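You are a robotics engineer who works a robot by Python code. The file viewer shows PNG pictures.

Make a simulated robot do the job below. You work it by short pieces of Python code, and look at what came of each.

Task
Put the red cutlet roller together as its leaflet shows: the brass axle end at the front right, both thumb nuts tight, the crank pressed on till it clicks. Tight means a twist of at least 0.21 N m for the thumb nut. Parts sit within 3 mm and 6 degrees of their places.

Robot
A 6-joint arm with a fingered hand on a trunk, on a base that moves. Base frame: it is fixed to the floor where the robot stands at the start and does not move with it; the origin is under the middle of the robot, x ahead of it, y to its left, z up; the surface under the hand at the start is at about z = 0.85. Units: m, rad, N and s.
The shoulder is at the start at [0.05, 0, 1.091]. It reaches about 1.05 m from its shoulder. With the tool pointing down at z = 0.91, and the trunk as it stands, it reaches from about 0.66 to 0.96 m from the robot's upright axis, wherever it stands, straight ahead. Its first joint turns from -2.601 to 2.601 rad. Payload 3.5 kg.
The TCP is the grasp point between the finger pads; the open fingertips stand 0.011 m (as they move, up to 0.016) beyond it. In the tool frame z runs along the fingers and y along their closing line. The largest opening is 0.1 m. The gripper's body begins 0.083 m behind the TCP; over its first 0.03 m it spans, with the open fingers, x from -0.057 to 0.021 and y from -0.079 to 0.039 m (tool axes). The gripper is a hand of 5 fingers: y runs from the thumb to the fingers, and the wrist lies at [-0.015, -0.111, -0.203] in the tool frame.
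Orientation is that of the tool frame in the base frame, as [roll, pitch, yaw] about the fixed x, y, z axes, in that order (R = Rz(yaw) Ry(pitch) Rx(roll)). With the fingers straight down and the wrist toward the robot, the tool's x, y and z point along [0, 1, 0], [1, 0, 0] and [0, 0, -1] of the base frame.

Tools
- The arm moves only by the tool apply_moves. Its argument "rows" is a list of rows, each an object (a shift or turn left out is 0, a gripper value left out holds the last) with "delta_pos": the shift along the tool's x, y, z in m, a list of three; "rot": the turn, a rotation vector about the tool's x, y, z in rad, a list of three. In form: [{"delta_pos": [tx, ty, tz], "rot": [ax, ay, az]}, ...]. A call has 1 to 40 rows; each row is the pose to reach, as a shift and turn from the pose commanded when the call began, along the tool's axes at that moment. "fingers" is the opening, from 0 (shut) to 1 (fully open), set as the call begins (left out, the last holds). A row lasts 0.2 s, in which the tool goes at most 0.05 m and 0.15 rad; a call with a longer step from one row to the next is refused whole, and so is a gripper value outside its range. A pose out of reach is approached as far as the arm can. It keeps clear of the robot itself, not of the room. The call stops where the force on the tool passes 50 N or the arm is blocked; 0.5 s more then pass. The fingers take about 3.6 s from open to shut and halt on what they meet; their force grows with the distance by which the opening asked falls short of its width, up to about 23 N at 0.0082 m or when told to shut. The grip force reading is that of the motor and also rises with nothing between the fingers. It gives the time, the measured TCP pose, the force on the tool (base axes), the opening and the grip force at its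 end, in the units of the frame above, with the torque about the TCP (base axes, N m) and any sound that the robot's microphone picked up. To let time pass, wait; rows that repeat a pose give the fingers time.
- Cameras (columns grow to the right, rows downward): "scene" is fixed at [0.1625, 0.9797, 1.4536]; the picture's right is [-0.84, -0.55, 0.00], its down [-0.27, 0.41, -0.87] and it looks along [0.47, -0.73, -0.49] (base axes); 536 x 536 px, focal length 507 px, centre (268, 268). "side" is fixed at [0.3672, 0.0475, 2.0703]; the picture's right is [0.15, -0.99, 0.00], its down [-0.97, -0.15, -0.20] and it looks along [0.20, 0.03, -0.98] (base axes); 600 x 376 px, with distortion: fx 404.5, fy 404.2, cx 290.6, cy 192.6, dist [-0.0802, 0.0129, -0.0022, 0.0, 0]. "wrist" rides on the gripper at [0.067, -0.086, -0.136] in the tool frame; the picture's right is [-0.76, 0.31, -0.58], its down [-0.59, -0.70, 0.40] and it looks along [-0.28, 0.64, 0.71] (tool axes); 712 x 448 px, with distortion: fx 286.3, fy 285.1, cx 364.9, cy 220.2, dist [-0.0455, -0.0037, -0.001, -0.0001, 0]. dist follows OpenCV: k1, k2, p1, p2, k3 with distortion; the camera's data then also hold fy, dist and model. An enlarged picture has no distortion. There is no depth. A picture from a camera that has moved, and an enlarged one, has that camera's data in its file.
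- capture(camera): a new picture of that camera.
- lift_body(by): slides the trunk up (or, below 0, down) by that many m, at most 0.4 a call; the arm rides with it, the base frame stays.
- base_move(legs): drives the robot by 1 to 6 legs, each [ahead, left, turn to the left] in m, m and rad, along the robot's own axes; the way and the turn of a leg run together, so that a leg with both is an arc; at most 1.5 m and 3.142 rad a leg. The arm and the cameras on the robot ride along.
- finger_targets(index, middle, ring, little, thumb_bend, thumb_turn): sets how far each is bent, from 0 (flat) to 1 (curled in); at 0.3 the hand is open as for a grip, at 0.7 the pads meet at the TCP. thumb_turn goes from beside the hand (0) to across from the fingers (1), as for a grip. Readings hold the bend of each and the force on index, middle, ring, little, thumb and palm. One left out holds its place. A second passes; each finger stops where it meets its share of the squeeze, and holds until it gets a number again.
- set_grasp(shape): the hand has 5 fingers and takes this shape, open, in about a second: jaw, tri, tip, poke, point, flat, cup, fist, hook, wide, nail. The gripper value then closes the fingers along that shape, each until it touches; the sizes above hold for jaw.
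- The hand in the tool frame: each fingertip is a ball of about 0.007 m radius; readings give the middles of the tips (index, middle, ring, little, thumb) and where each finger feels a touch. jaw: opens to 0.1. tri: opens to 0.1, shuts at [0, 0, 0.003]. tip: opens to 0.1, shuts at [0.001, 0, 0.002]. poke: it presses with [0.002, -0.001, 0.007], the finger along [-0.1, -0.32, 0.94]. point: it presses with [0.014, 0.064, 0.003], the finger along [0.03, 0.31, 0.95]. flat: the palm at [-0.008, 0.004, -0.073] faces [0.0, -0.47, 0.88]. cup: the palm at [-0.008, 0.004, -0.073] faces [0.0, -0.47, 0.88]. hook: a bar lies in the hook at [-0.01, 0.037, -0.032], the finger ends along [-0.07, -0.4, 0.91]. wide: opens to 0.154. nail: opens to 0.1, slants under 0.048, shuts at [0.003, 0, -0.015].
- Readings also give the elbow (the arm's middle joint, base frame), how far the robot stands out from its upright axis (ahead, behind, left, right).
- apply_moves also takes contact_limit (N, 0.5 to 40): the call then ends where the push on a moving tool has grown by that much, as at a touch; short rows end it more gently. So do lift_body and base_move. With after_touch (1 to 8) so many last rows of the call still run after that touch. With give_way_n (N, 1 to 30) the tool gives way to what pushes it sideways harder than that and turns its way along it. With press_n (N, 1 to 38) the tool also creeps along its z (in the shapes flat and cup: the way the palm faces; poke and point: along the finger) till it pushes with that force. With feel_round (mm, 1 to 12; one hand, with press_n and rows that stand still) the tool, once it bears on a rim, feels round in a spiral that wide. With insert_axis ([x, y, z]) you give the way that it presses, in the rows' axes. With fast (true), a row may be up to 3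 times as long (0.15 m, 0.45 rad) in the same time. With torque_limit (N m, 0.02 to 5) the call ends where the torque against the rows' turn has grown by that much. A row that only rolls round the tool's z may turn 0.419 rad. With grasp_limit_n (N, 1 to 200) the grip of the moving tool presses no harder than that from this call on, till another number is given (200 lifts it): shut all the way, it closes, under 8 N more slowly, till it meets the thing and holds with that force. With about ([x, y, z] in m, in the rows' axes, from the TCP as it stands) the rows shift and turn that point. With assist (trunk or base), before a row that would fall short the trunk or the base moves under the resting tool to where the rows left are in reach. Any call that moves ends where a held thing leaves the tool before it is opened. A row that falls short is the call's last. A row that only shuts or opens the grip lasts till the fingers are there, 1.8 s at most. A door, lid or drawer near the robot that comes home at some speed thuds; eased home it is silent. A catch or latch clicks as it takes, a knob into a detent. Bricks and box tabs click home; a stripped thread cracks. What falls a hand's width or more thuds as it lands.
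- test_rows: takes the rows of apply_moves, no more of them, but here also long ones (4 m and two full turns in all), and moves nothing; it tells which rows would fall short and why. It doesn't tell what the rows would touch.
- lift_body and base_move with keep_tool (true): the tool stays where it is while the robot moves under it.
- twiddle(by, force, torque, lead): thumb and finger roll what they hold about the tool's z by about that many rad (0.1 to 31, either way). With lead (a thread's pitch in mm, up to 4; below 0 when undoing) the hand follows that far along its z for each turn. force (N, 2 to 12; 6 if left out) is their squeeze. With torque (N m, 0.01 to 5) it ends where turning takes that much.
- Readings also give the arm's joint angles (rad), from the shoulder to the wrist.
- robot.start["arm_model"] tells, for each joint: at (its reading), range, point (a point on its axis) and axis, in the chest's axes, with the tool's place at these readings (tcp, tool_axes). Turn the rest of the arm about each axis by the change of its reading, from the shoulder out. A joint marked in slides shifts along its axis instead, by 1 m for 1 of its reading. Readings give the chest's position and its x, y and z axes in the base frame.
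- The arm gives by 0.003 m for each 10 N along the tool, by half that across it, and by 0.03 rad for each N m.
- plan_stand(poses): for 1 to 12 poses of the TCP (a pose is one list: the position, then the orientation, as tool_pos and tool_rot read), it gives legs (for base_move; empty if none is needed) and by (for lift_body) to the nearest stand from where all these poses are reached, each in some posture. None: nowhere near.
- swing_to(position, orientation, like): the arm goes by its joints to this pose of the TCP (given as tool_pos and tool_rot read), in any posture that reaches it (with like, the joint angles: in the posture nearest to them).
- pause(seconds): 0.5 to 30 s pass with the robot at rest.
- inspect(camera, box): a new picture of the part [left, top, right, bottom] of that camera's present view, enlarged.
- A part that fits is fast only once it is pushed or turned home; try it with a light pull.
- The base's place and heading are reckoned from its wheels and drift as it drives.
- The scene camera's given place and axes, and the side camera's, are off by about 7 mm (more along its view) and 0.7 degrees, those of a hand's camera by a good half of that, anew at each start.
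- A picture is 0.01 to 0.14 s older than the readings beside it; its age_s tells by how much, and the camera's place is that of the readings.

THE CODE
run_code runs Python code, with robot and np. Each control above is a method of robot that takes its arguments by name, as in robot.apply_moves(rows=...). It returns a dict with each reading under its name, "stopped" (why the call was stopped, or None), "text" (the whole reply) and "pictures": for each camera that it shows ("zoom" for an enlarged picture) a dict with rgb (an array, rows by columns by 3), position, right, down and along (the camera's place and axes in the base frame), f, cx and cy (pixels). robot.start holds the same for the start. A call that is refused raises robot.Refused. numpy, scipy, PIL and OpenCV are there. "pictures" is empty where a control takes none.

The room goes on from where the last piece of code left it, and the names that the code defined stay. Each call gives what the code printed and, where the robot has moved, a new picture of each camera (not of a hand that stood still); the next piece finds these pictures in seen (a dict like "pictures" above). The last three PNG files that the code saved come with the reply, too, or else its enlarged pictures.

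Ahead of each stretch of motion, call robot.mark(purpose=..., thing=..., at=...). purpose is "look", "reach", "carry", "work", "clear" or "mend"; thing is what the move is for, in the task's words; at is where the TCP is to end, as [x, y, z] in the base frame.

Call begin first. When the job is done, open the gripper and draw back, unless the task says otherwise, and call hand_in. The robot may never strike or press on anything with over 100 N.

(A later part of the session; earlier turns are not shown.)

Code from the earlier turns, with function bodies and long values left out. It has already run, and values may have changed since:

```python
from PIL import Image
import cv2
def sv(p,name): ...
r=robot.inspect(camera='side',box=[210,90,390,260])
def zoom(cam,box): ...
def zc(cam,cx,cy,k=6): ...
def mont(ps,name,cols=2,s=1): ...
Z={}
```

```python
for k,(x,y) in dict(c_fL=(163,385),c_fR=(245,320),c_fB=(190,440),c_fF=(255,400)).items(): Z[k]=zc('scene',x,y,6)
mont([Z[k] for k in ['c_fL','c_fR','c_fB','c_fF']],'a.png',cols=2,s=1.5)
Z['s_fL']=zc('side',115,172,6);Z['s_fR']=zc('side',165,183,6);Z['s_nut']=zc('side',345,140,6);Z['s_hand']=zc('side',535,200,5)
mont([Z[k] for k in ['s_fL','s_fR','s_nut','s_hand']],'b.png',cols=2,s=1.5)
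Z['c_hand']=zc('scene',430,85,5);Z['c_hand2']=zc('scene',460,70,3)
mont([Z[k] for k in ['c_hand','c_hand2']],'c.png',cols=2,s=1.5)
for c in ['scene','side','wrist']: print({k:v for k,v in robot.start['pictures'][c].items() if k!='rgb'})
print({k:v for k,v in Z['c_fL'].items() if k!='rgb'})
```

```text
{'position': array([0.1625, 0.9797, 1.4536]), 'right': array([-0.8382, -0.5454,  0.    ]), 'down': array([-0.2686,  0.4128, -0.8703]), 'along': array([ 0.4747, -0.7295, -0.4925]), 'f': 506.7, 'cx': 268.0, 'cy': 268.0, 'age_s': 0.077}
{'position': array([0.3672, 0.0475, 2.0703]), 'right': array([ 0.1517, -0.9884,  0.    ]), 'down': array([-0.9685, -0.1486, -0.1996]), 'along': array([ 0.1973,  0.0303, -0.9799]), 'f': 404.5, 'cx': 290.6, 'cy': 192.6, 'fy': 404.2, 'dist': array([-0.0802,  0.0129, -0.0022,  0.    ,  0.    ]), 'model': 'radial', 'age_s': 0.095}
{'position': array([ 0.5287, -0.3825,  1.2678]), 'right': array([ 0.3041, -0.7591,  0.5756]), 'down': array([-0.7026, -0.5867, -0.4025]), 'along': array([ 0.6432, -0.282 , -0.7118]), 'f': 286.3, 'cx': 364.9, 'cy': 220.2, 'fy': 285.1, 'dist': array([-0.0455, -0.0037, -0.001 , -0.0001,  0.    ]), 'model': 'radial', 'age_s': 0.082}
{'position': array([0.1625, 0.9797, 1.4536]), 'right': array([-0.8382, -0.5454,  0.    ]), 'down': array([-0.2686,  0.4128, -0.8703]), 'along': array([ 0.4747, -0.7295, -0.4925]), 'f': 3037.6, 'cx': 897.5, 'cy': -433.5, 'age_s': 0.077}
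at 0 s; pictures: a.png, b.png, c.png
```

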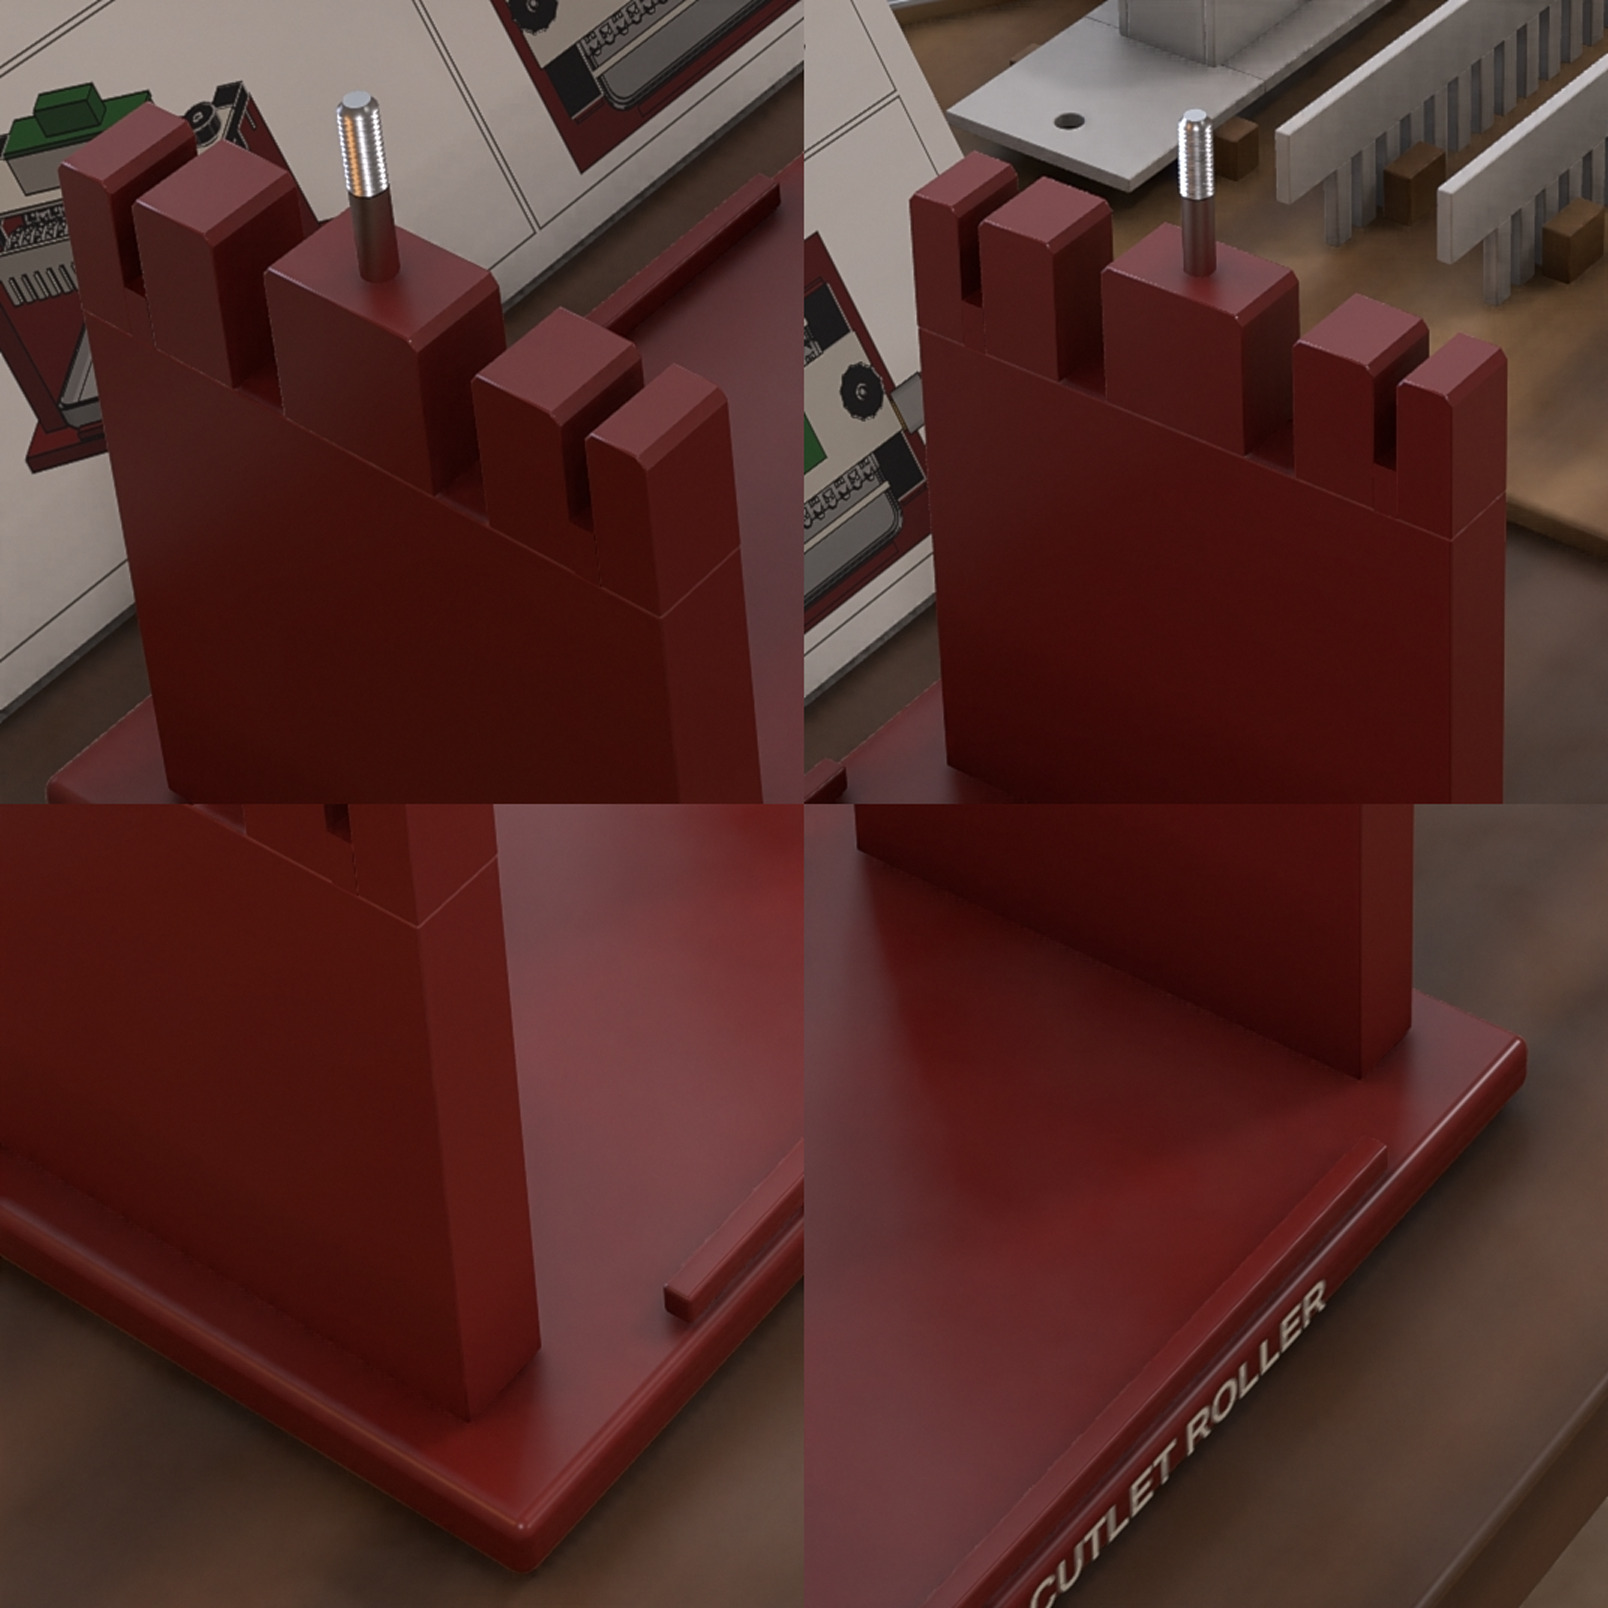

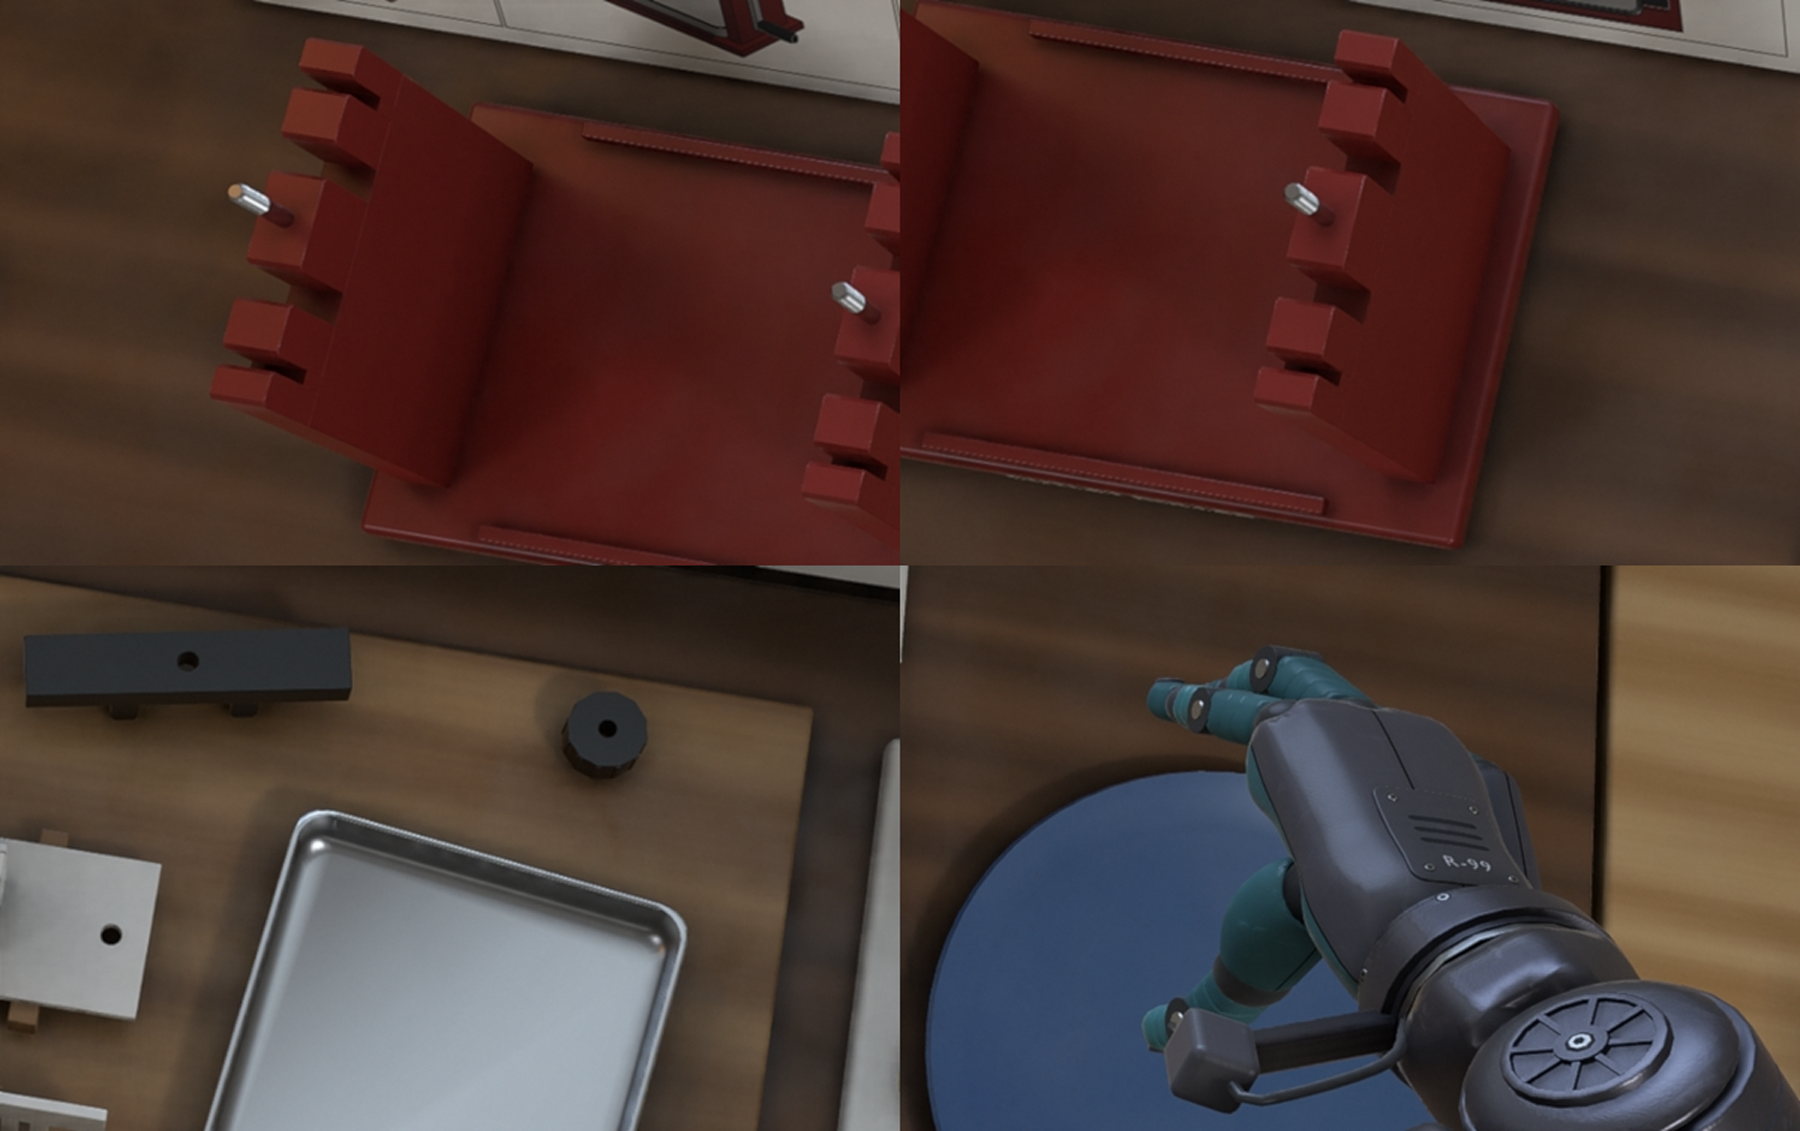

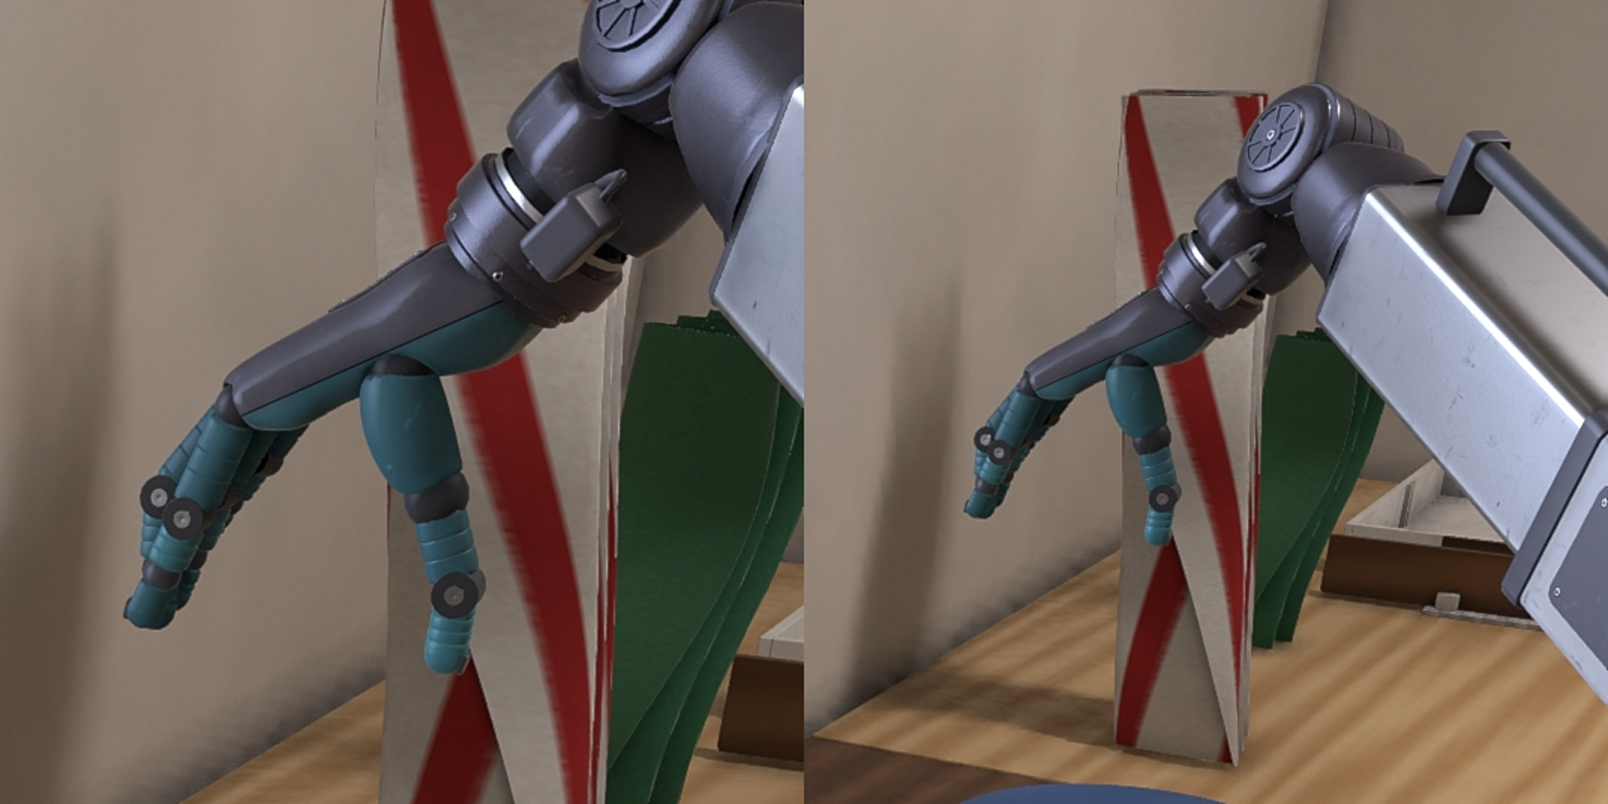

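```python
for k,(x,y,m) in dict(w_a=(90,56,4),w_b=(190,170,4),w_c=(350,360,5),w_d=(400,200,5)).items(): Z[k]=zc('wrist',x,y,m)
mont([Z[k] for k in ['w_a','w_b','w_c','w_d']],'a.png',cols=2,s=1.25)
Z['s_lem1']=zc('side',420,160,5);Z['s_lem2']=zc('side',410,225,5)
Z['w_e']=zc('wrist',90,260,4)
mont([Z[k] for k in ['s_lem1','s_lem2','w_e']],'b.png',cols=2,s=1.25)
Z['c_lem1']=zc('scene',335,210,6);Z['c_lem2']=zc('scene',400,230,6)
mont([Z[k] for k in ['c_lem1','c_lem2']],'c.png',cols=2,s=1.5)
print({k:v for k,v in Z['w_a'].items() if k!='rgb'})
r=robot.inspect(camera='wrist',box=[0,0,100,100]);print(r.keys())
```

```text
{'position': array([ 0.5287, -0.3825,  1.2678]), 'right': array([ 0.3041, -0.7591,  0.5756]), 'down': array([-0.7026, -0.5867, -0.4025]), 'along': array([ 0.6432, -0.282 , -0.7118]), 'f': 779.4, 'cx': 1232.2, 'cy': 748.9, 'age_s': 0.082}
dict_keys(['stopped', 'text', '3.05 times; it has an f, cx and cy of its own', 'pictures'])
at 0 s; pictures: a.png, b.png, c.png
```

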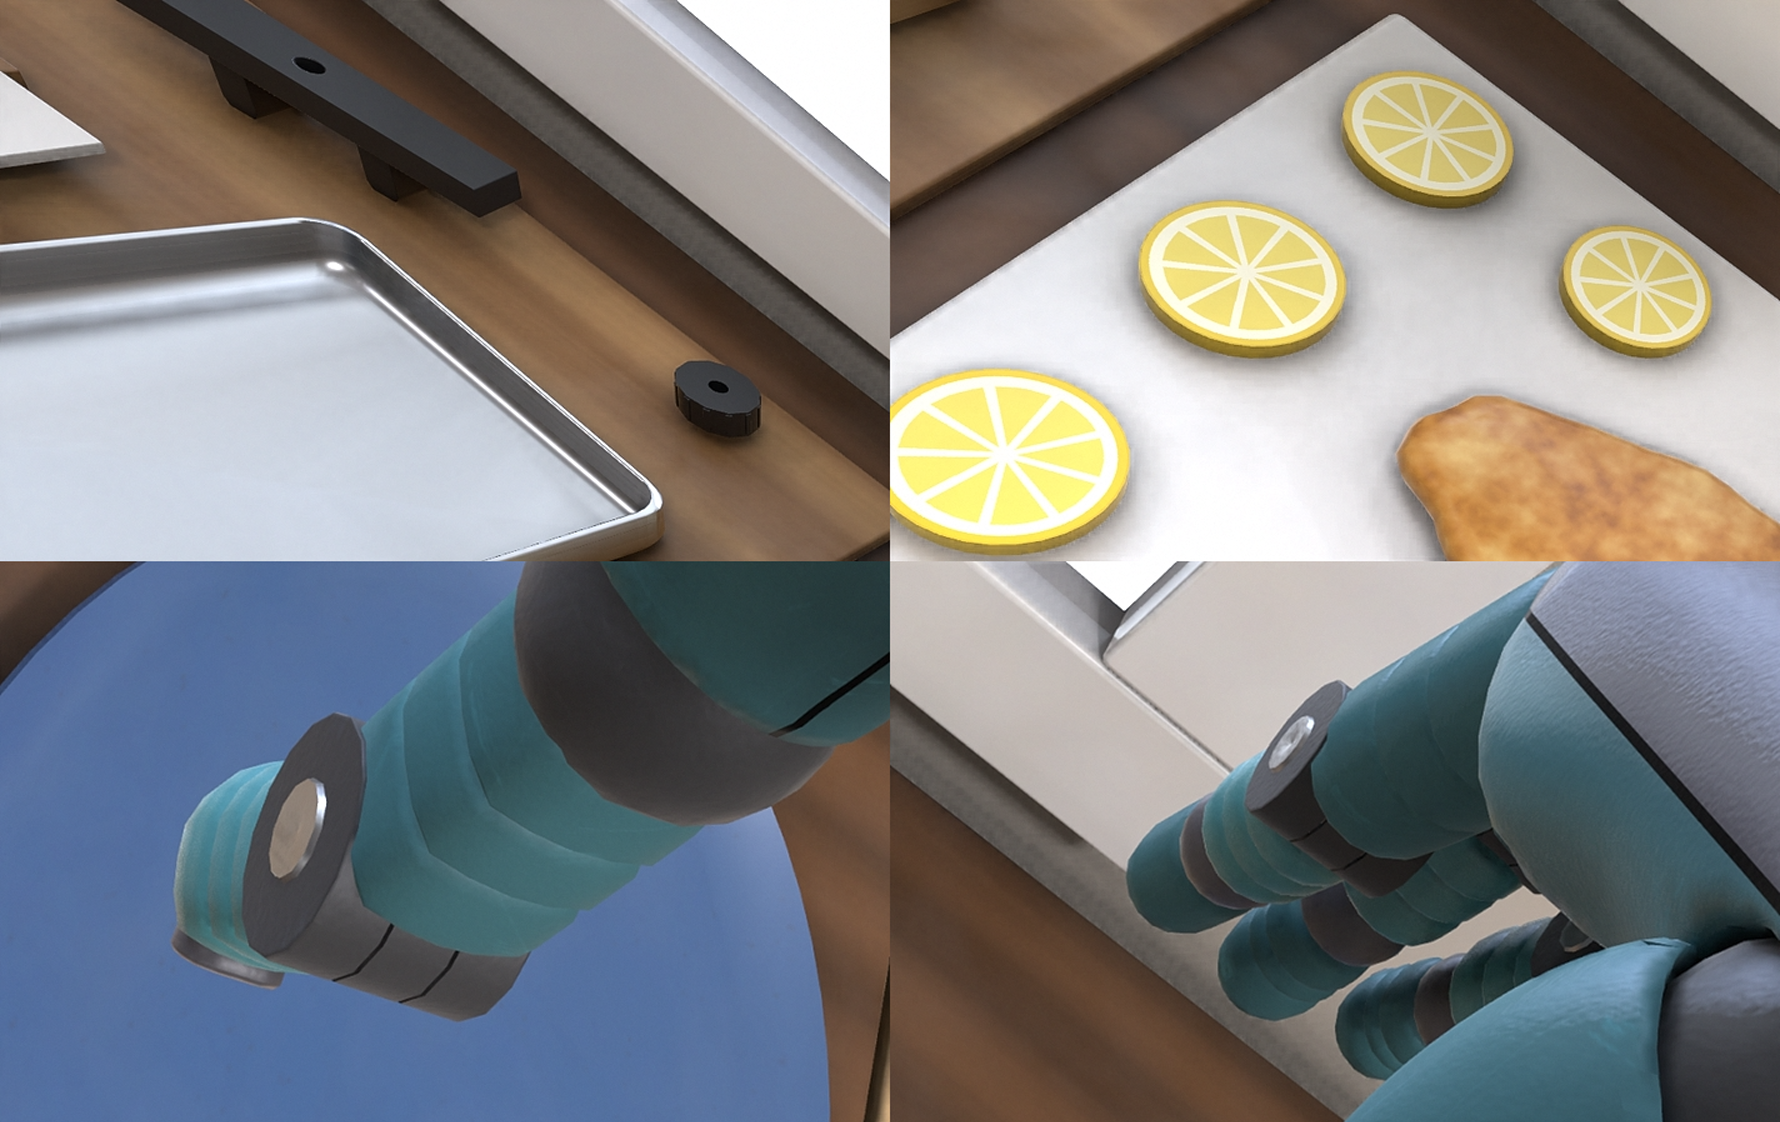

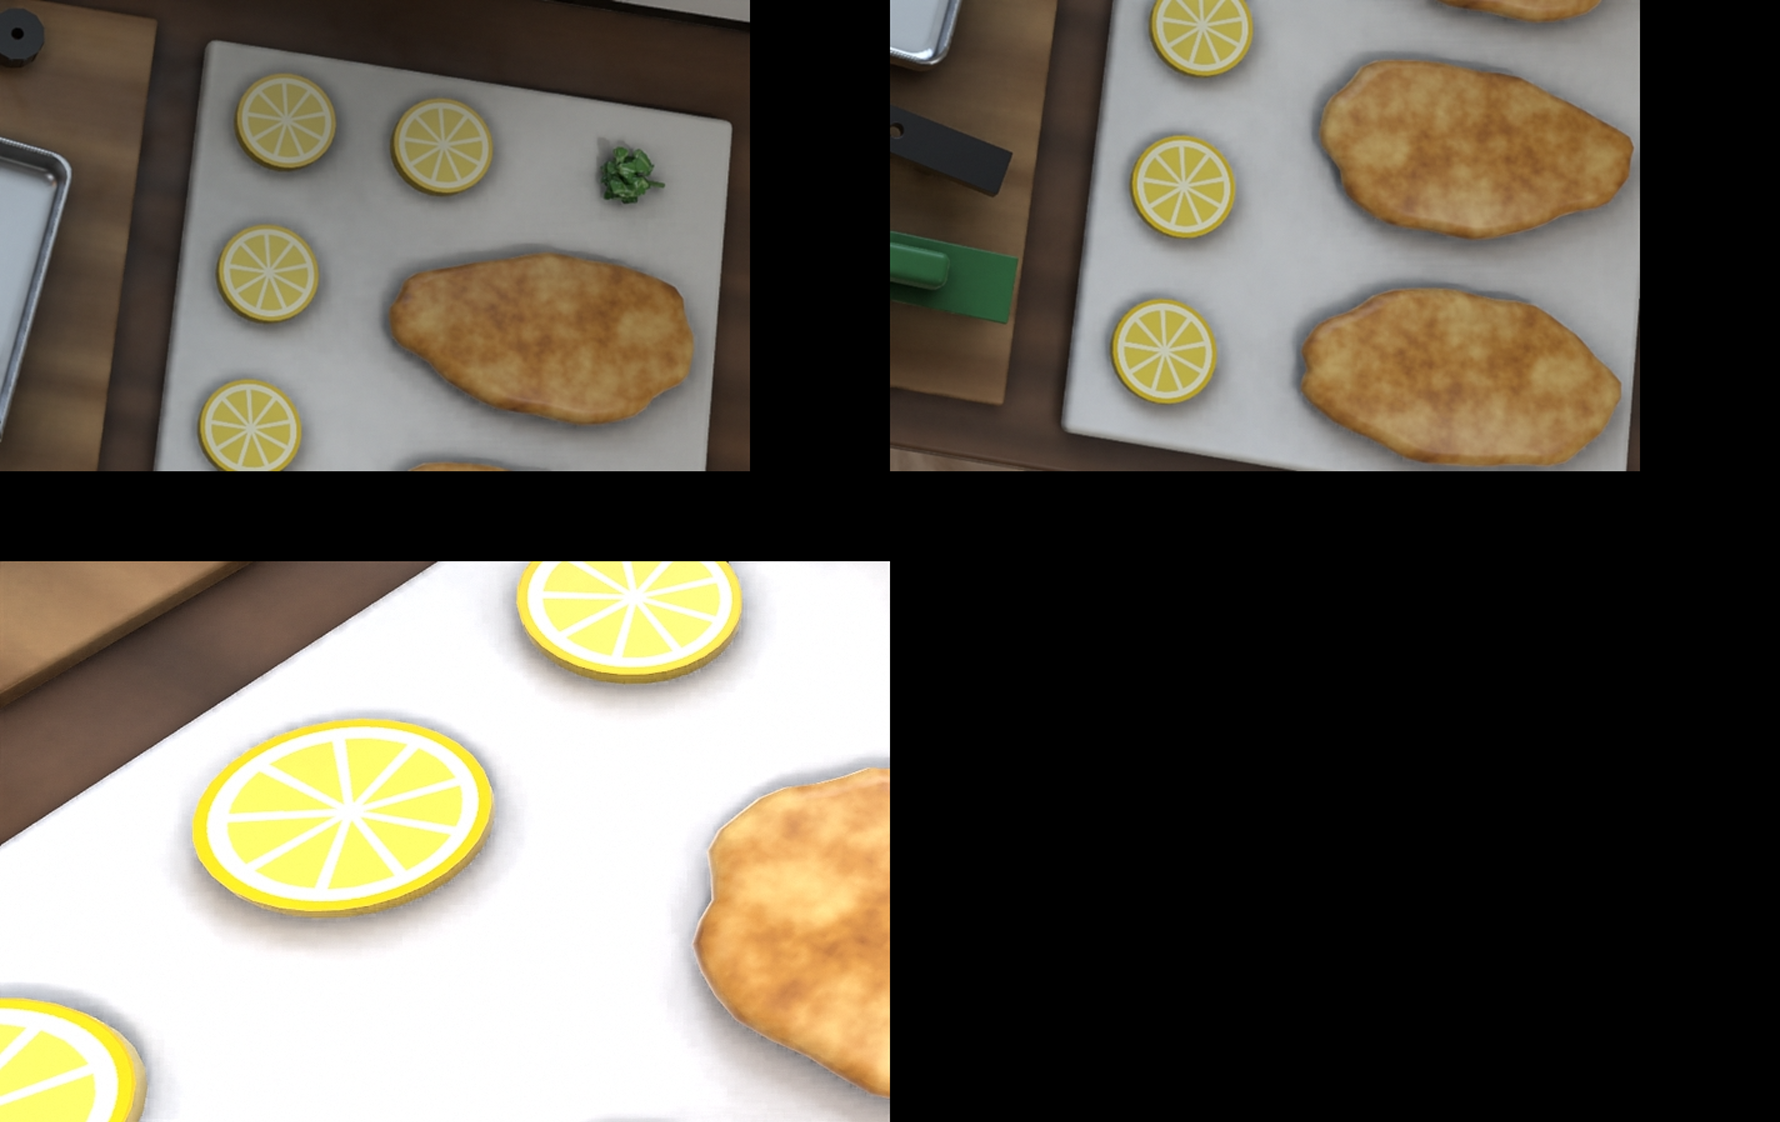

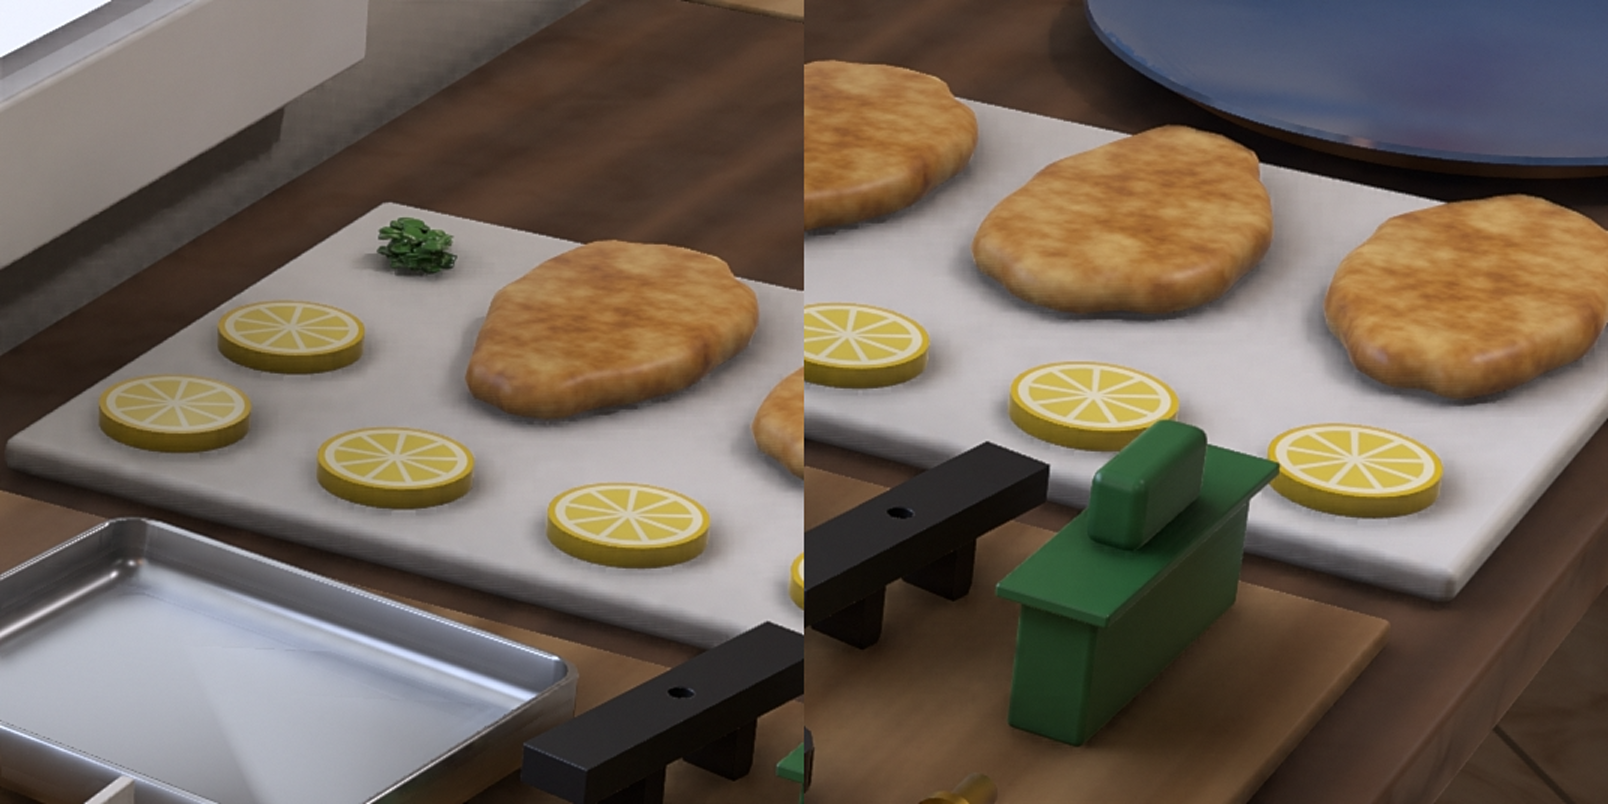

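```python
from scipy.spatial.transform import Rotation as Rot, Slerp
from scipy.optimize import least_squares
np.set_printoptions(precision=4,suppress=True,linewidth=160)
def camof(p):
    return {536:'scene',600:'side',712:'wrist'}[p['rgb'].shape[1]]
COR={c:np.zeros(6) for c in ['scene','side','wrist']}
STAND={0:np.zeros(3)}   # odometry frame of stand -> world
def pose_of(p,cor=None,st=None):
    cor=COR if cor is None else cor; st=STAND if st is None else st
    c=camof(p); d=cor[c]
    R=np.array([p['right'],p['down'],p['along']]).T
    t=np.array(p['position'])+R@d[:3]; R=R@Rot.from_rotvec(d[3:]).as_matrix()
    if c=='wrist':
        s=st[p.get('stand',0)]; Rz=Rot.from_rotvec([0,0,s[2]]).as_matrix()
        t=Rz@t+[s[0],s[1],0]; R=Rz@R
    return t,R
def proj(p,X,cor=None,st=None):
    t,R=pose_of(p,cor,st); q=(np.asarray(X,float)-t)@R
    x=q[...,0]/q[...,2]; y=q[...,1]/q[...,2]
    if 'dist' in p:
        k1,k2,p1,p2,k3=p['dist']; r2=x*x+y*y; g=1+k1*r2+k2*r2*r2
        x,y=x*g+2*p1*x*y+p2*(r2+2*x*x), y*g+p1*(r2+2*y*y)+2*p2*x*y
    return np.stack([p['cx']+p['f']*x,p['cy']+p.get('fy',p['f'])*y],-1)
def ray(p,u,v):
    t,R=pose_of(p); d=R@np.array([(u-p['cx'])/p['f'],(v-p['cy'])/p['f'],1]); return t,d/np.linalg.norm(d)
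def onz(o,z):
    t,d=ray(*o); return t+d*(z-t[2])/d[2]
def tri(obs):
    A=np.zeros((3,3));b=np.zeros(3)
    for o in obs:
        t,d=ray(*o[:3]);P=np.eye(3)-np.outer(d,d);A+=P;b+=P@t
    return np.linalg.solve(A,b)
LAY={}
def lay(keys,cols,s):
    h=max(Z[k]['rgb'].shape[0] for k in keys); w=max(Z[k]['rgb'].shape[1] for k in keys)
    for i,k in enumerate(keys): LAY[k]=((i%cols)*w,(i//cols)*h,s)
def show(keys,name,cols=2,s=1.5):
    lay(keys,cols,s); mont([Z[k] for k in keys],name,cols,s)
def O(k,u,v):
    ox,oy,s=LAY[k]; return (Z[k],u/s-ox,v/s-oy)
lay(['s_tray','s_fr','s_roll','s_comb'],2,1.5);lay(['s_crank','s_push','s_l1','s_l2'],2,1.5);lay(['c_crank','c_tray','c_comb','c_roll','c_push','c_chute'],3,1.1)
lay(['c_fL','c_fR','c_fB','c_fF'],2,1.5);lay(['s_fL','s_fR','s_nut','s_hand'],2,1.5);lay(['c_hand','c_hand2'],2,1.5)
lay(['w_a','w_b','w_c','w_d'],2,1.25);lay(['s_lem1','s_lem2','w_e'],2,1.25);lay(['c_lem1','c_lem2'],2,1.5)
OBS={
'chL':[O('s_comb',1095,662),O('c_chute',1307.5,975),O('c_fR',1069,121),O('s_crank',61,456)],
'chR':[O('s_comb',1641.5,753),O('c_chute',1623.5,752),O('s_nut',111,934)],
'capF':[O('s_crank',683,273.5),O('c_crank',381.5,139),O('w_a',310,65.5),O('s_nut',188,660.5)],
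'capN':[O('s_push',1446,195),O('c_push',792.5,800.5),O('c_lem2',900.5,512.5)],
'nutN':[O('s_push',1087.5,185),O('c_push',689,965),O('c_roll',395.5,668)],
'nutF':[O('s_nut',607.5,728.5),O('c_tray',659.5,181),O('w_a',718,386.5)],
'hub':[O('s_crank',322,330),O('c_crank',271,309)],
'studR':[O('s_fR',1293,191),O('c_fR',1195,115.5)],
'studL':[O('s_fL',235,191),O('c_fL',356.5,100)],
'l1':[O('s_lem1',286,120),O('c_lem1',175.5,403),O('w_b',1432,132)],
'l2':[O('s_lem1',443,145),O('c_lem1',291.5,328),O('w_b',1639,284.5)],
'l3':[O('s_lem1',269,272.5),O('c_lem1',396,456.5),O('w_b',1247.5,271.5)],
'l4':[O('s_lem1',250.5,428.5),O('c_lem1',628.5,514),O('w_b',1005,454.5),O('w_e',634,596.5)],
'l5':[O('s_lem2',1183.5,185.5),O('c_lem2',1094,395),O('w_e',350,811.5)],
'l6':[O('s_lem2',1164.5,350.5),O('c_lem2',1355,458.5)],
'thumbdisc':[O('c_hand',454,595),O('w_c',296,827)],
'indexdisc':[O('c_hand',182,519),O('w_d',1291,742),O('s_hand',1197,709)],
'middisc':[O('c_hand',158.5,496),O('s_hand',1262,669)],
'wristdisc':[O('c_hand2',1270,134.5),O('s_hand',1581,1041)],
'chFR':[O('s_comb',1691,682),O('c_chute',1704,758),O('w_a',105,144)],
'chNL':[O('s_comb',1043,733),O('c_fR',1130,180)],
'chFL':[O('s_comb',1073,580),O('c_fR',947,110)],
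'puNL':[O('s_push',1260,404),O('c_lem2',1106,617)],
'puFL':[O('s_push',1279,311),O('c_lem2',997,586)],
'puNR':[O('s_push',1609,477),O('c_lem2',1280,463)],
}
SAMEZ=[['l1','l2','l3','l4','l5','l6'],['studL','studR'],['chL','chR','chFR','chNL','chFL'],['capF','capN'],['nutN','nutF'],['puNL','puFL','puNR']]
def Rof(r): return Rot.from_euler('xyz',r['tool_rot']).as_matrix()
def tips(r): return np.array(r['tool_pos'])+np.array(r['fingertips'])@Rof(r).T
tp=tips(robot.start)
KNOWN=[(tp[0],0,O('c_hand',150,609),0.001),(tp[4],0,O('c_hand',444,653),0.001),(tp[0],0,O('s_hand',1165,699),0.001),(tp[4],0,O('s_hand',1160,1026),0.0015),
 (tp[0],0,O('w_d',1176,879),0.001),(tp[1],0,O('w_d',1268,967),0.001),(tp[2],0,O('w_d',1382,1031),0.001)]
for X,s,o,sg in KNOWN: print(proj(o[0],X)-o[1:])
PT={}
def BA(verbose=True,fixed=0):
    names=list(OBS); sts=[k for k in STAND if k!=fixed]
    x0=np.concatenate([COR[c] for c in COR]+[STAND[k] for k in sts]+[tri(OBS[n]) for n in names])
    def un(x):
        cor={c:x[6*i:6*i+6] for i,c in enumerate(COR)}; st={fixed:np.zeros(3)}
        for i,k in enumerate(sts): st[k]=x[18+3*i:21+3*i]
        o=18+3*len(sts)
        return cor,st,{n:x[o+3*i:o+3*i+3] for i,n in enumerate(names)}
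    def res(x,rep=False):
        cor,st,P=un(x); r=[]; cache={}
        def pj(p,X):
            if id(p) not in cache: cache[id(p)]=pose_of(p,cor,st)
            t,R=cache[id(p)]; q=(X-t)@R
            return np.array([p['cx']+p['f']*q[0]/q[2],p['cy']+p['f']*q[1]/q[2]]),q[2]/p['f']
        for c in cor:
            k=0.6 if c=='wrist' else 1
            r+=list(cor[c]/(k*np.array([.005,.005,.008,.008,.008,.008])))
        for k in sts: r+=list(st[k]/[.01,.01,.015])
        for n in names:
            for o in OBS[n]:
                uv,m=pj(o[0],P[n]); e=(uv-o[1:3])*m; sg=0.0005 if camof(o[0])=='wrist' else 0.0003
                r+=list(e/sg)
                if rep and np.abs(e).max()>0.0007: print('  res',n,camof(o[0]),e*1000)
        for g in SAMEZ:
            zs=np.array([P[n][2] for n in g]); r+=list((zs-zs.mean())/0.0002)
        for X,s,o,sg in KNOWN:
            S=st[s]; Xw=Rot.from_rotvec([0,0,S[2]]).apply(X)+[S[0],S[1],0]
            uv,m=pj(o[0],Xw); e=(uv-o[1:3])*m; r+=list(e/sg)
            if rep: print('  known',camof(o[0]),e*1000)
        return np.array(r)
    s=least_squares(res,x0,loss='soft_l1',f_scale=2,x_scale=0.001)
    cor,st,P=un(s.x); COR.update(cor); STAND.update(st); PT.update(P)
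    if verbose:
        res(s.x,True); print(COR,STAND)
        C=np.linalg.inv(s.jac.T@s.jac); sd=un(np.sqrt(np.diag(C)))[2]
        for n in names: print(n,P[n],sd[n])
BA()
```

```text
[-22.8228  -3.4905]
[-19.3699  -5.568 ]
[-16.7353  -0.5443]
[-11.8577  -4.4891]
[23.9887 16.604 ]
[21.6634 14.0031]
[35.5622 16.634 ]
  res chFR scene [-45.9557 -13.4835]
  res chFR wrist [-0.7847  0.1432]
  known scene [-1.8576  1.32  ]
  known scene [ 1.014  -0.0365]
  known side [0.3466 0.8902]
  known side [2.0318 0.9807]
  known wrist [-0.1647 -0.0168]
  known wrist [-0.6222 -0.6035]
  known wrist [ 1.1698 -0.4342]
{'scene': array([-0.0005,  0.0039,  0.0088,  0.0064, -0.0056, -0.0015]), 'side': array([ 0.0019, -0.0008,  0.0178, -0.0029, -0.0007, -0.007 ]), 'wrist': array([ 0.0035,  0.0028, -0.0056,  0.0006, -0.0004,  0.0025])} {0: array([0., 0., 0.])}
chL [0.7484 0.2422 0.8748] [0.0018 0.0031 0.0017]
chR [0.7458 0.0537 0.8749] [0.0015 0.0023 0.0017]
capF [0.8411 0.0423 0.8902] [0.0016 0.0023 0.0016]
capN [ 0.5837 -0.0989  0.8902] [0.0011 0.0017 0.0015]
nutN [0.5706 0.0166 0.8774] [0.0014 0.0021 0.0016]
nutF [ 0.8448 -0.1035  0.8775] [0.0014 0.0018 0.0016]
hub [0.8049 0.161  0.8813] [0.0018 0.0028 0.0017]
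studR [0.5716 0.4296 1.0314] [0.0023 0.0038 0.0015]
studL [0.5726 0.6186 1.0314] [0.0027 0.0047 0.0015]
l1 [ 0.8233 -0.244   0.8708] [0.0013 0.0013 0.0015]
l2 [ 0.8227 -0.3231  0.8708] [0.0012 0.0011 0.0015]
l3 [ 0.7429 -0.2436  0.8709] [0.001  0.0012 0.0015]
l4 [ 0.6625 -0.2429  0.8708] [0.0009 0.0011 0.0015]
l5 [ 0.5823 -0.2423  0.8708] [0.0009 0.0011 0.0015]
l6 [ 0.5019 -0.2419  0.8709] [0.001  0.0012 0.0015]
thumbdisc [ 0.5554 -0.4419  1.1509] [0.0008 0.001  0.0008]
indexdisc [ 0.6564 -0.4342  1.168 ] [0.0008 0.0008 0.0008]
middisc [ 0.6726 -0.4527  1.1715] [0.0008 0.0008 0.0008]
wristdisc [ 0.5264 -0.4364  1.3497] [0.0008 0.001  0.0012]
chFR [0.7728 0.0407 0.8745] [0.0015 0.0023 0.0017]
chNL [0.7207 0.2551 0.8747] [0.0019 0.0032 0.0017]
chFL [0.7759 0.2547 0.8749] [0.0019 0.0032 0.0017]
puNL [ 0.5053 -0.0475  0.9026] [0.0013 0.0018 0.0015]
puFL [ 0.5358 -0.0493  0.9025] [0.0013 0.0018 0.0015]
puNR [ 0.4998 -0.1602  0.9027] [0.0012 0.0014 0.0015]
at 0 s; pictures: none, as the robot has not moved
```

```python
OBS['chFR']=[O('s_comb',1691,682),O('w_a',105,144)]
OBS['chNR']=[O('s_comb',1666,836),O('c_chute',1704,758)]
BA(False)
def T(*o):
    X=tri(o); e=[np.linalg.norm(proj(k[0],X)-k[1:3]) for k in o]; return X,np.round(e,1)
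for n in ['studL','studR','chL','chR','capF','capN','nutN','nutF','hub']: print(n,PT[n])
print('frame')
print('R wall front outer top',T(O('s_fR',1311,404),O('c_fR',1501,348)))
print('R wall front inner top',T(O('s_fR',1255,397),O('c_fR',1445,390)))
print('R wall back inner top',T(O('s_fR',1341,31),O('c_fR',915,191)))
print('R wall back outer top',T(O('s_fR',1397,38),O('c_fR',972,152)))
print('L wall back outer top',T(O('s_fL',308,39),O('c_fL',64,163)))
print('L wall front outer top',T(O('s_fL',211,394),O('c_fL',638,455)))
print('L wall front inner top',T(O('s_fL',266,402),O('c_fL',719,388)))
print('L wall front inner bottom',T(O('s_fL',447,488),O('c_fB',541,1348)))
print('R wall front outer bottom',T(O('s_fR',1433,481),O('c_fF',1411,1027)))
print('base FL',T(O('s_fL',365,525),O('c_fB',522,1527)))
print('base FR',T(O('s_fR',1460,543),O('c_fF',1520,1040)))
print('rail F L top outer',T(O('s_fR',923,445),O('c_fB',688,1300)))
print('rail F R top outer',T(O('s_fR',1322,510),O('c_fF',1386,1148)))
print('rail F L top inner',T(O('s_fR',926,431),O('c_fB',665,1288)))
print('comb far L',T(O('s_comb',1022,833),O('c_comb',1265,360)))
print('comb far R',T(O('s_comb',1637,936),O('c_comb',1601,109)))
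print('comb near L',T(O('s_comb',995,962),O('c_comb',1385,403)))
print('comb near R',T(O('s_comb',1614,1067),O('c_comb',1712,142)))
print('roll far L end',T(O('s_roll',121,709),O('c_roll',38,967)))
print('roll near L end',T(O('s_roll',82,902),O('c_roll',228,1039)))
print('chute top NL',T(O('s_comb',1193,690),O('c_chute',1412,853)))
print('chute top FL',T(O('s_comb',1208,607),O('c_chute',1342,829)))
print('chute top NR',T(O('s_comb',1525,745),O('c_chute',1598,725)))
print('chute top FR',T(O('s_comb',1537,661),O('c_chute',1531,706)))
print('board NR',T(O('s_lem2',1003,402),O('c_lem2',1388,622)))
print('board FR',T(O('s_nut',813,709),O('c_tray',697,151)))
print('capN corners',T(O('s_push',1273,165),O('c_push',722,858)),T(O('s_push',1298,103),O('c_push',677,841)),T(O('s_push',1617,229),O('c_push',858,749)),T(O('s_push',1594,288),O('c_push',902,765)))
```

```text
studL [0.5715 0.626  1.0314]
studR [0.5706 0.4356 1.0313]
chL [0.7489 0.2472 0.8734]
chR [0.7464 0.0573 0.8735]
capF [0.8426 0.0459 0.8886]
capN [ 0.5833 -0.0964  0.8886]
nutN [0.5701 0.0198 0.8757]
nutF [ 0.8463 -0.1009  0.8758]
hub [0.806  0.1655 0.8798]
frame
R wall front outer top (array([0.5124, 0.4272, 0.9991]), array([0.6, 1.1]))
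R wall front inner top (array([0.5122, 0.4444, 1.0001]), array([0.6, 1.1]))
R wall back inner top (array([0.6291, 0.4441, 0.9997]), array([0.3, 0.5]))
R wall back outer top (array([0.6297, 0.4266, 0.9989]), array([0.6, 1. ]))
L wall back outer top (array([0.6303, 0.6339, 0.999 ]), array([0.6, 1. ]))
L wall front outer top (array([0.5129, 0.6346, 0.9995]), array([0.7, 1.7]))
L wall front inner top (array([0.5131, 0.6172, 0.9988]), array([0.3, 0.7]))
L wall front inner bottom (array([0.5112, 0.618 , 0.8656]), array([0.1, 0.3]))
R wall front outer bottom (array([0.5108, 0.428 , 0.8652]), array([0.8, 1.5]))
base FL (array([0.4938, 0.6441, 0.8631]), array([0.4, 0.8]))
base FR (array([0.4928, 0.4159, 0.8613]), array([1.4, 2.4]))
rail F L top outer (array([0.4951, 0.6007, 0.87  ]), array([0.1, 0.1]))
rail F R top outer (array([0.4947, 0.4617, 0.8695]), array([0.6, 1.2]))
rail F L top inner (array([0.4999, 0.6008, 0.87  ]), array([0.3, 0.7]))
comb far L (array([0.679 , 0.2564, 0.8987]), array([1.4, 2. ]))
comb far R (array([0.6766, 0.0495, 0.8984]), array([1.2, 1.4]))
comb near L (array([0.634 , 0.2569, 0.8988]), array([1. , 1.4]))
comb near R (array([0.6315, 0.0502, 0.8985]), array([0.9, 1.1]))
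roll far L end (array([0.5746, 0.2602, 0.8837]), array([0.3, 0.6]))
roll near L end (array([0.5097, 0.2609, 0.883 ]), array([0.4, 0.5]))
chute top NL (array([0.734 , 0.2078, 0.9057]), array([0.1, 0.1]))
chute top FL (array([0.7631, 0.2078, 0.906 ]), array([0.5, 0.7]))
chute top NR (array([0.7329, 0.0959, 0.9053]), array([0.1, 0. ]))
chute top FR (array([0.7619, 0.0963, 0.9052]), array([1. , 1.3]))
board NR (array([ 0.4652, -0.1689,  0.8565]), array([0.1, 0.2]))
board FR (array([ 0.8729, -0.1739,  0.8564]), array([0.3, 0.2]))
capN corners (array([ 0.5849, -0.0388,  0.8884]), array([1.3, 1.5])) (array([ 0.6063, -0.0443,  0.8873]), array([0.1, 0.3])) (array([ 0.581 , -0.1532,  0.8883]), array([0.4, 0.7])) (array([ 0.5606, -0.148 ,  0.8888]), array([0.1, 0.3]))
at 0 s; pictures: none, as the robot has not moved
```

```python
def draw(p,polys,s=1.5,col=(0,255,0),gain=1.0):
    im=cv2.resize(np.clip(p['rgb']*float(gain),0,255).astype(np.uint8),None,fx=s,fy=s,interpolation=cv2.INTER_CUBIC)
    for P in polys:
        P=np.atleast_2d(P); uv=(proj(p,P)*s-0.5)
        if np.abs(uv).max()>1e4: continue
        if len(P)==1: cv2.drawMarker(im,tuple(np.round(uv[0]).astype(int)),col,cv2.MARKER_CROSS,9,1)
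        else: cv2.polylines(im,[np.round(uv*16).astype(np.int32)],False,col,1,cv2.LINE_AA,4)
    return im
def Rz(a): return Rot.from_rotvec([0,0,a]).as_matrix()
def rrect(a,b,r,z):
    P=[]
    for k,(sx,sy) in enumerate([(1,1),(-1,1),(-1,-1),(1,-1)]):
        for t in np.linspace(0,np.pi/2,6)+k*np.pi/2: P.append([sx*(a-r)+r*np.cos(t),sy*(b-r)+r*np.sin(t),z])
    return np.array(P+[P[0]])
# tray rim points (middle of the rim line)
sp=[O('s_tray',*q) for q in [(308,120),(236,368),(400,76),(590,131),(634,216),(570,450),(280,456),(490,514)]]
cp=[O('c_tray',*q) for q in [(700,243),(790,196),(900,198),(1100,268),(1100,336),(1020,386),(720,326),(880,390)]]
def rs(x):
    r=[]
    for o in sp+cp:
        q=(onz(o,x[2])-[x[0],x[1],0])@Rz(x[3]); r.append(max(abs(q[0])-x[4],abs(q[1])-x[5]))
    return np.array(r)*1000
s=least_squares(rs,[0.73,-0.065,0.875,-0.1,0.083,0.067]);print(s.x,s.fun); TR=s.x
pol=[rrect(TR[4]+.0005,TR[5]+.0005,0.011,z)@Rz(TR[3]).T+[TR[0],TR[1],0] for z in (TR[2],0.8575)]
mont([draw(Z['s_tray'],pol),draw(Z['c_tray'],pol),draw(Z['w_a'],pol,1.25)],'a.png')
def frame():
    c=(PT['studL']+PT['studR'])/2; d=PT['studL']-PT['studR']; a=np.arctan2(d[1],d[0])-np.pi/2
    return np.array([c[0],c[1],0]),a
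FC,FA=frame(); print(FC,np.degrees(FA))
def F2W(P): return np.asarray(P)@Rz(FA).T+FC
def W2F(P): return (np.asarray(P)-FC)@Rz(FA)
def onFy(o,y):
    t,d=ray(*o); t=W2F(t); d=d@Rz(FA); return t+d*(y-t[1])/d[1]
for q in [(82,311),(125,285),(146,297),(234,388),(285,417),(436,497),(489,527),(570,520),(594,533),(662,617),(59,170),(66,163),(97,179),(105,193),(131,207),(138,199),(206,234),(215,249),(263,275),(270,267),(411,338),(419,352),(471,381),(477,374),(552,412),(560,427),(586,440),(592,433),(638,456),(647,469)]: print(q,onFy(O('c_fL',*q),0.104))
print('leaflet',onz(O('s_l1',825,1110),0.852),onz(O('s_l2',1077,972),0.852))
```

```text
[ 0.711  -0.0579  0.8791 -0.1357  0.0838  0.0695] [-0.3115 -1.2786 -0.686  -0.7701 -0.2974 -0.047   1.1261 -0.5609  0.2234  1.2327  1.1618 -0.8174 -0.6016  0.0364 -0.2684  1.8586]
[0.5711 0.5308 0.    ] -0.265875315486835
(82, 311) [0.0598 0.104  0.9693]
(125, 285) [0.0481 0.104  0.9801]
(146, 297) [0.0435 0.104  0.9799]
(234, 388) [0.0262 0.104  0.9702]
(285, 417) [0.0154 0.104  0.9698]
(436, 497) [-0.0158  0.104   0.9698]
(489, 527) [-0.0264  0.104   0.9694]
(570, 520) [-0.0436  0.104   0.9799]
(594, 533) [-0.0482  0.104   0.9798]
(662, 617) [-0.0601  0.104   0.9699]
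(59, 170) [0.0593 0.104  0.9977]
(66, 163) [0.0573 0.104  1.    ]
(97, 179) [0.0505 0.104  0.9999]
(105, 193) [0.0491 0.104  0.9978]
(131, 207) [0.0435 0.104  0.9977]
(138, 199) [0.0415 0.104  1.0001]
(206, 234) [0.027  0.104  1.0001]
(215, 249) [0.0255 0.104  0.9979]
(263, 275) [0.0155 0.104  0.9976]
(270, 267) [0.0137 0.104  1.    ]
(411, 338) [-0.015   0.104   1.0002]
(419, 352) [-0.0163  0.104   0.9982]
(471, 381) [-0.0265  0.104   0.9977]
(477, 374) [-0.0279  0.104   0.9998]
(552, 412) [-0.0424  0.104   0.9998]
(560, 427) [-0.0437  0.104   0.9977]
(586, 440) [-0.0486  0.104   0.9977]
(592, 433) [-0.05    0.104   0.9997]
(638, 456) [-0.0586  0.104   0.9998]
(647, 469) [-0.0601  0.104   0.9982]
leaflet [0.6768 0.3313 0.852 ] [0.6781 0.7521 0.852 ]
at 0 s; pictures: a.png
```

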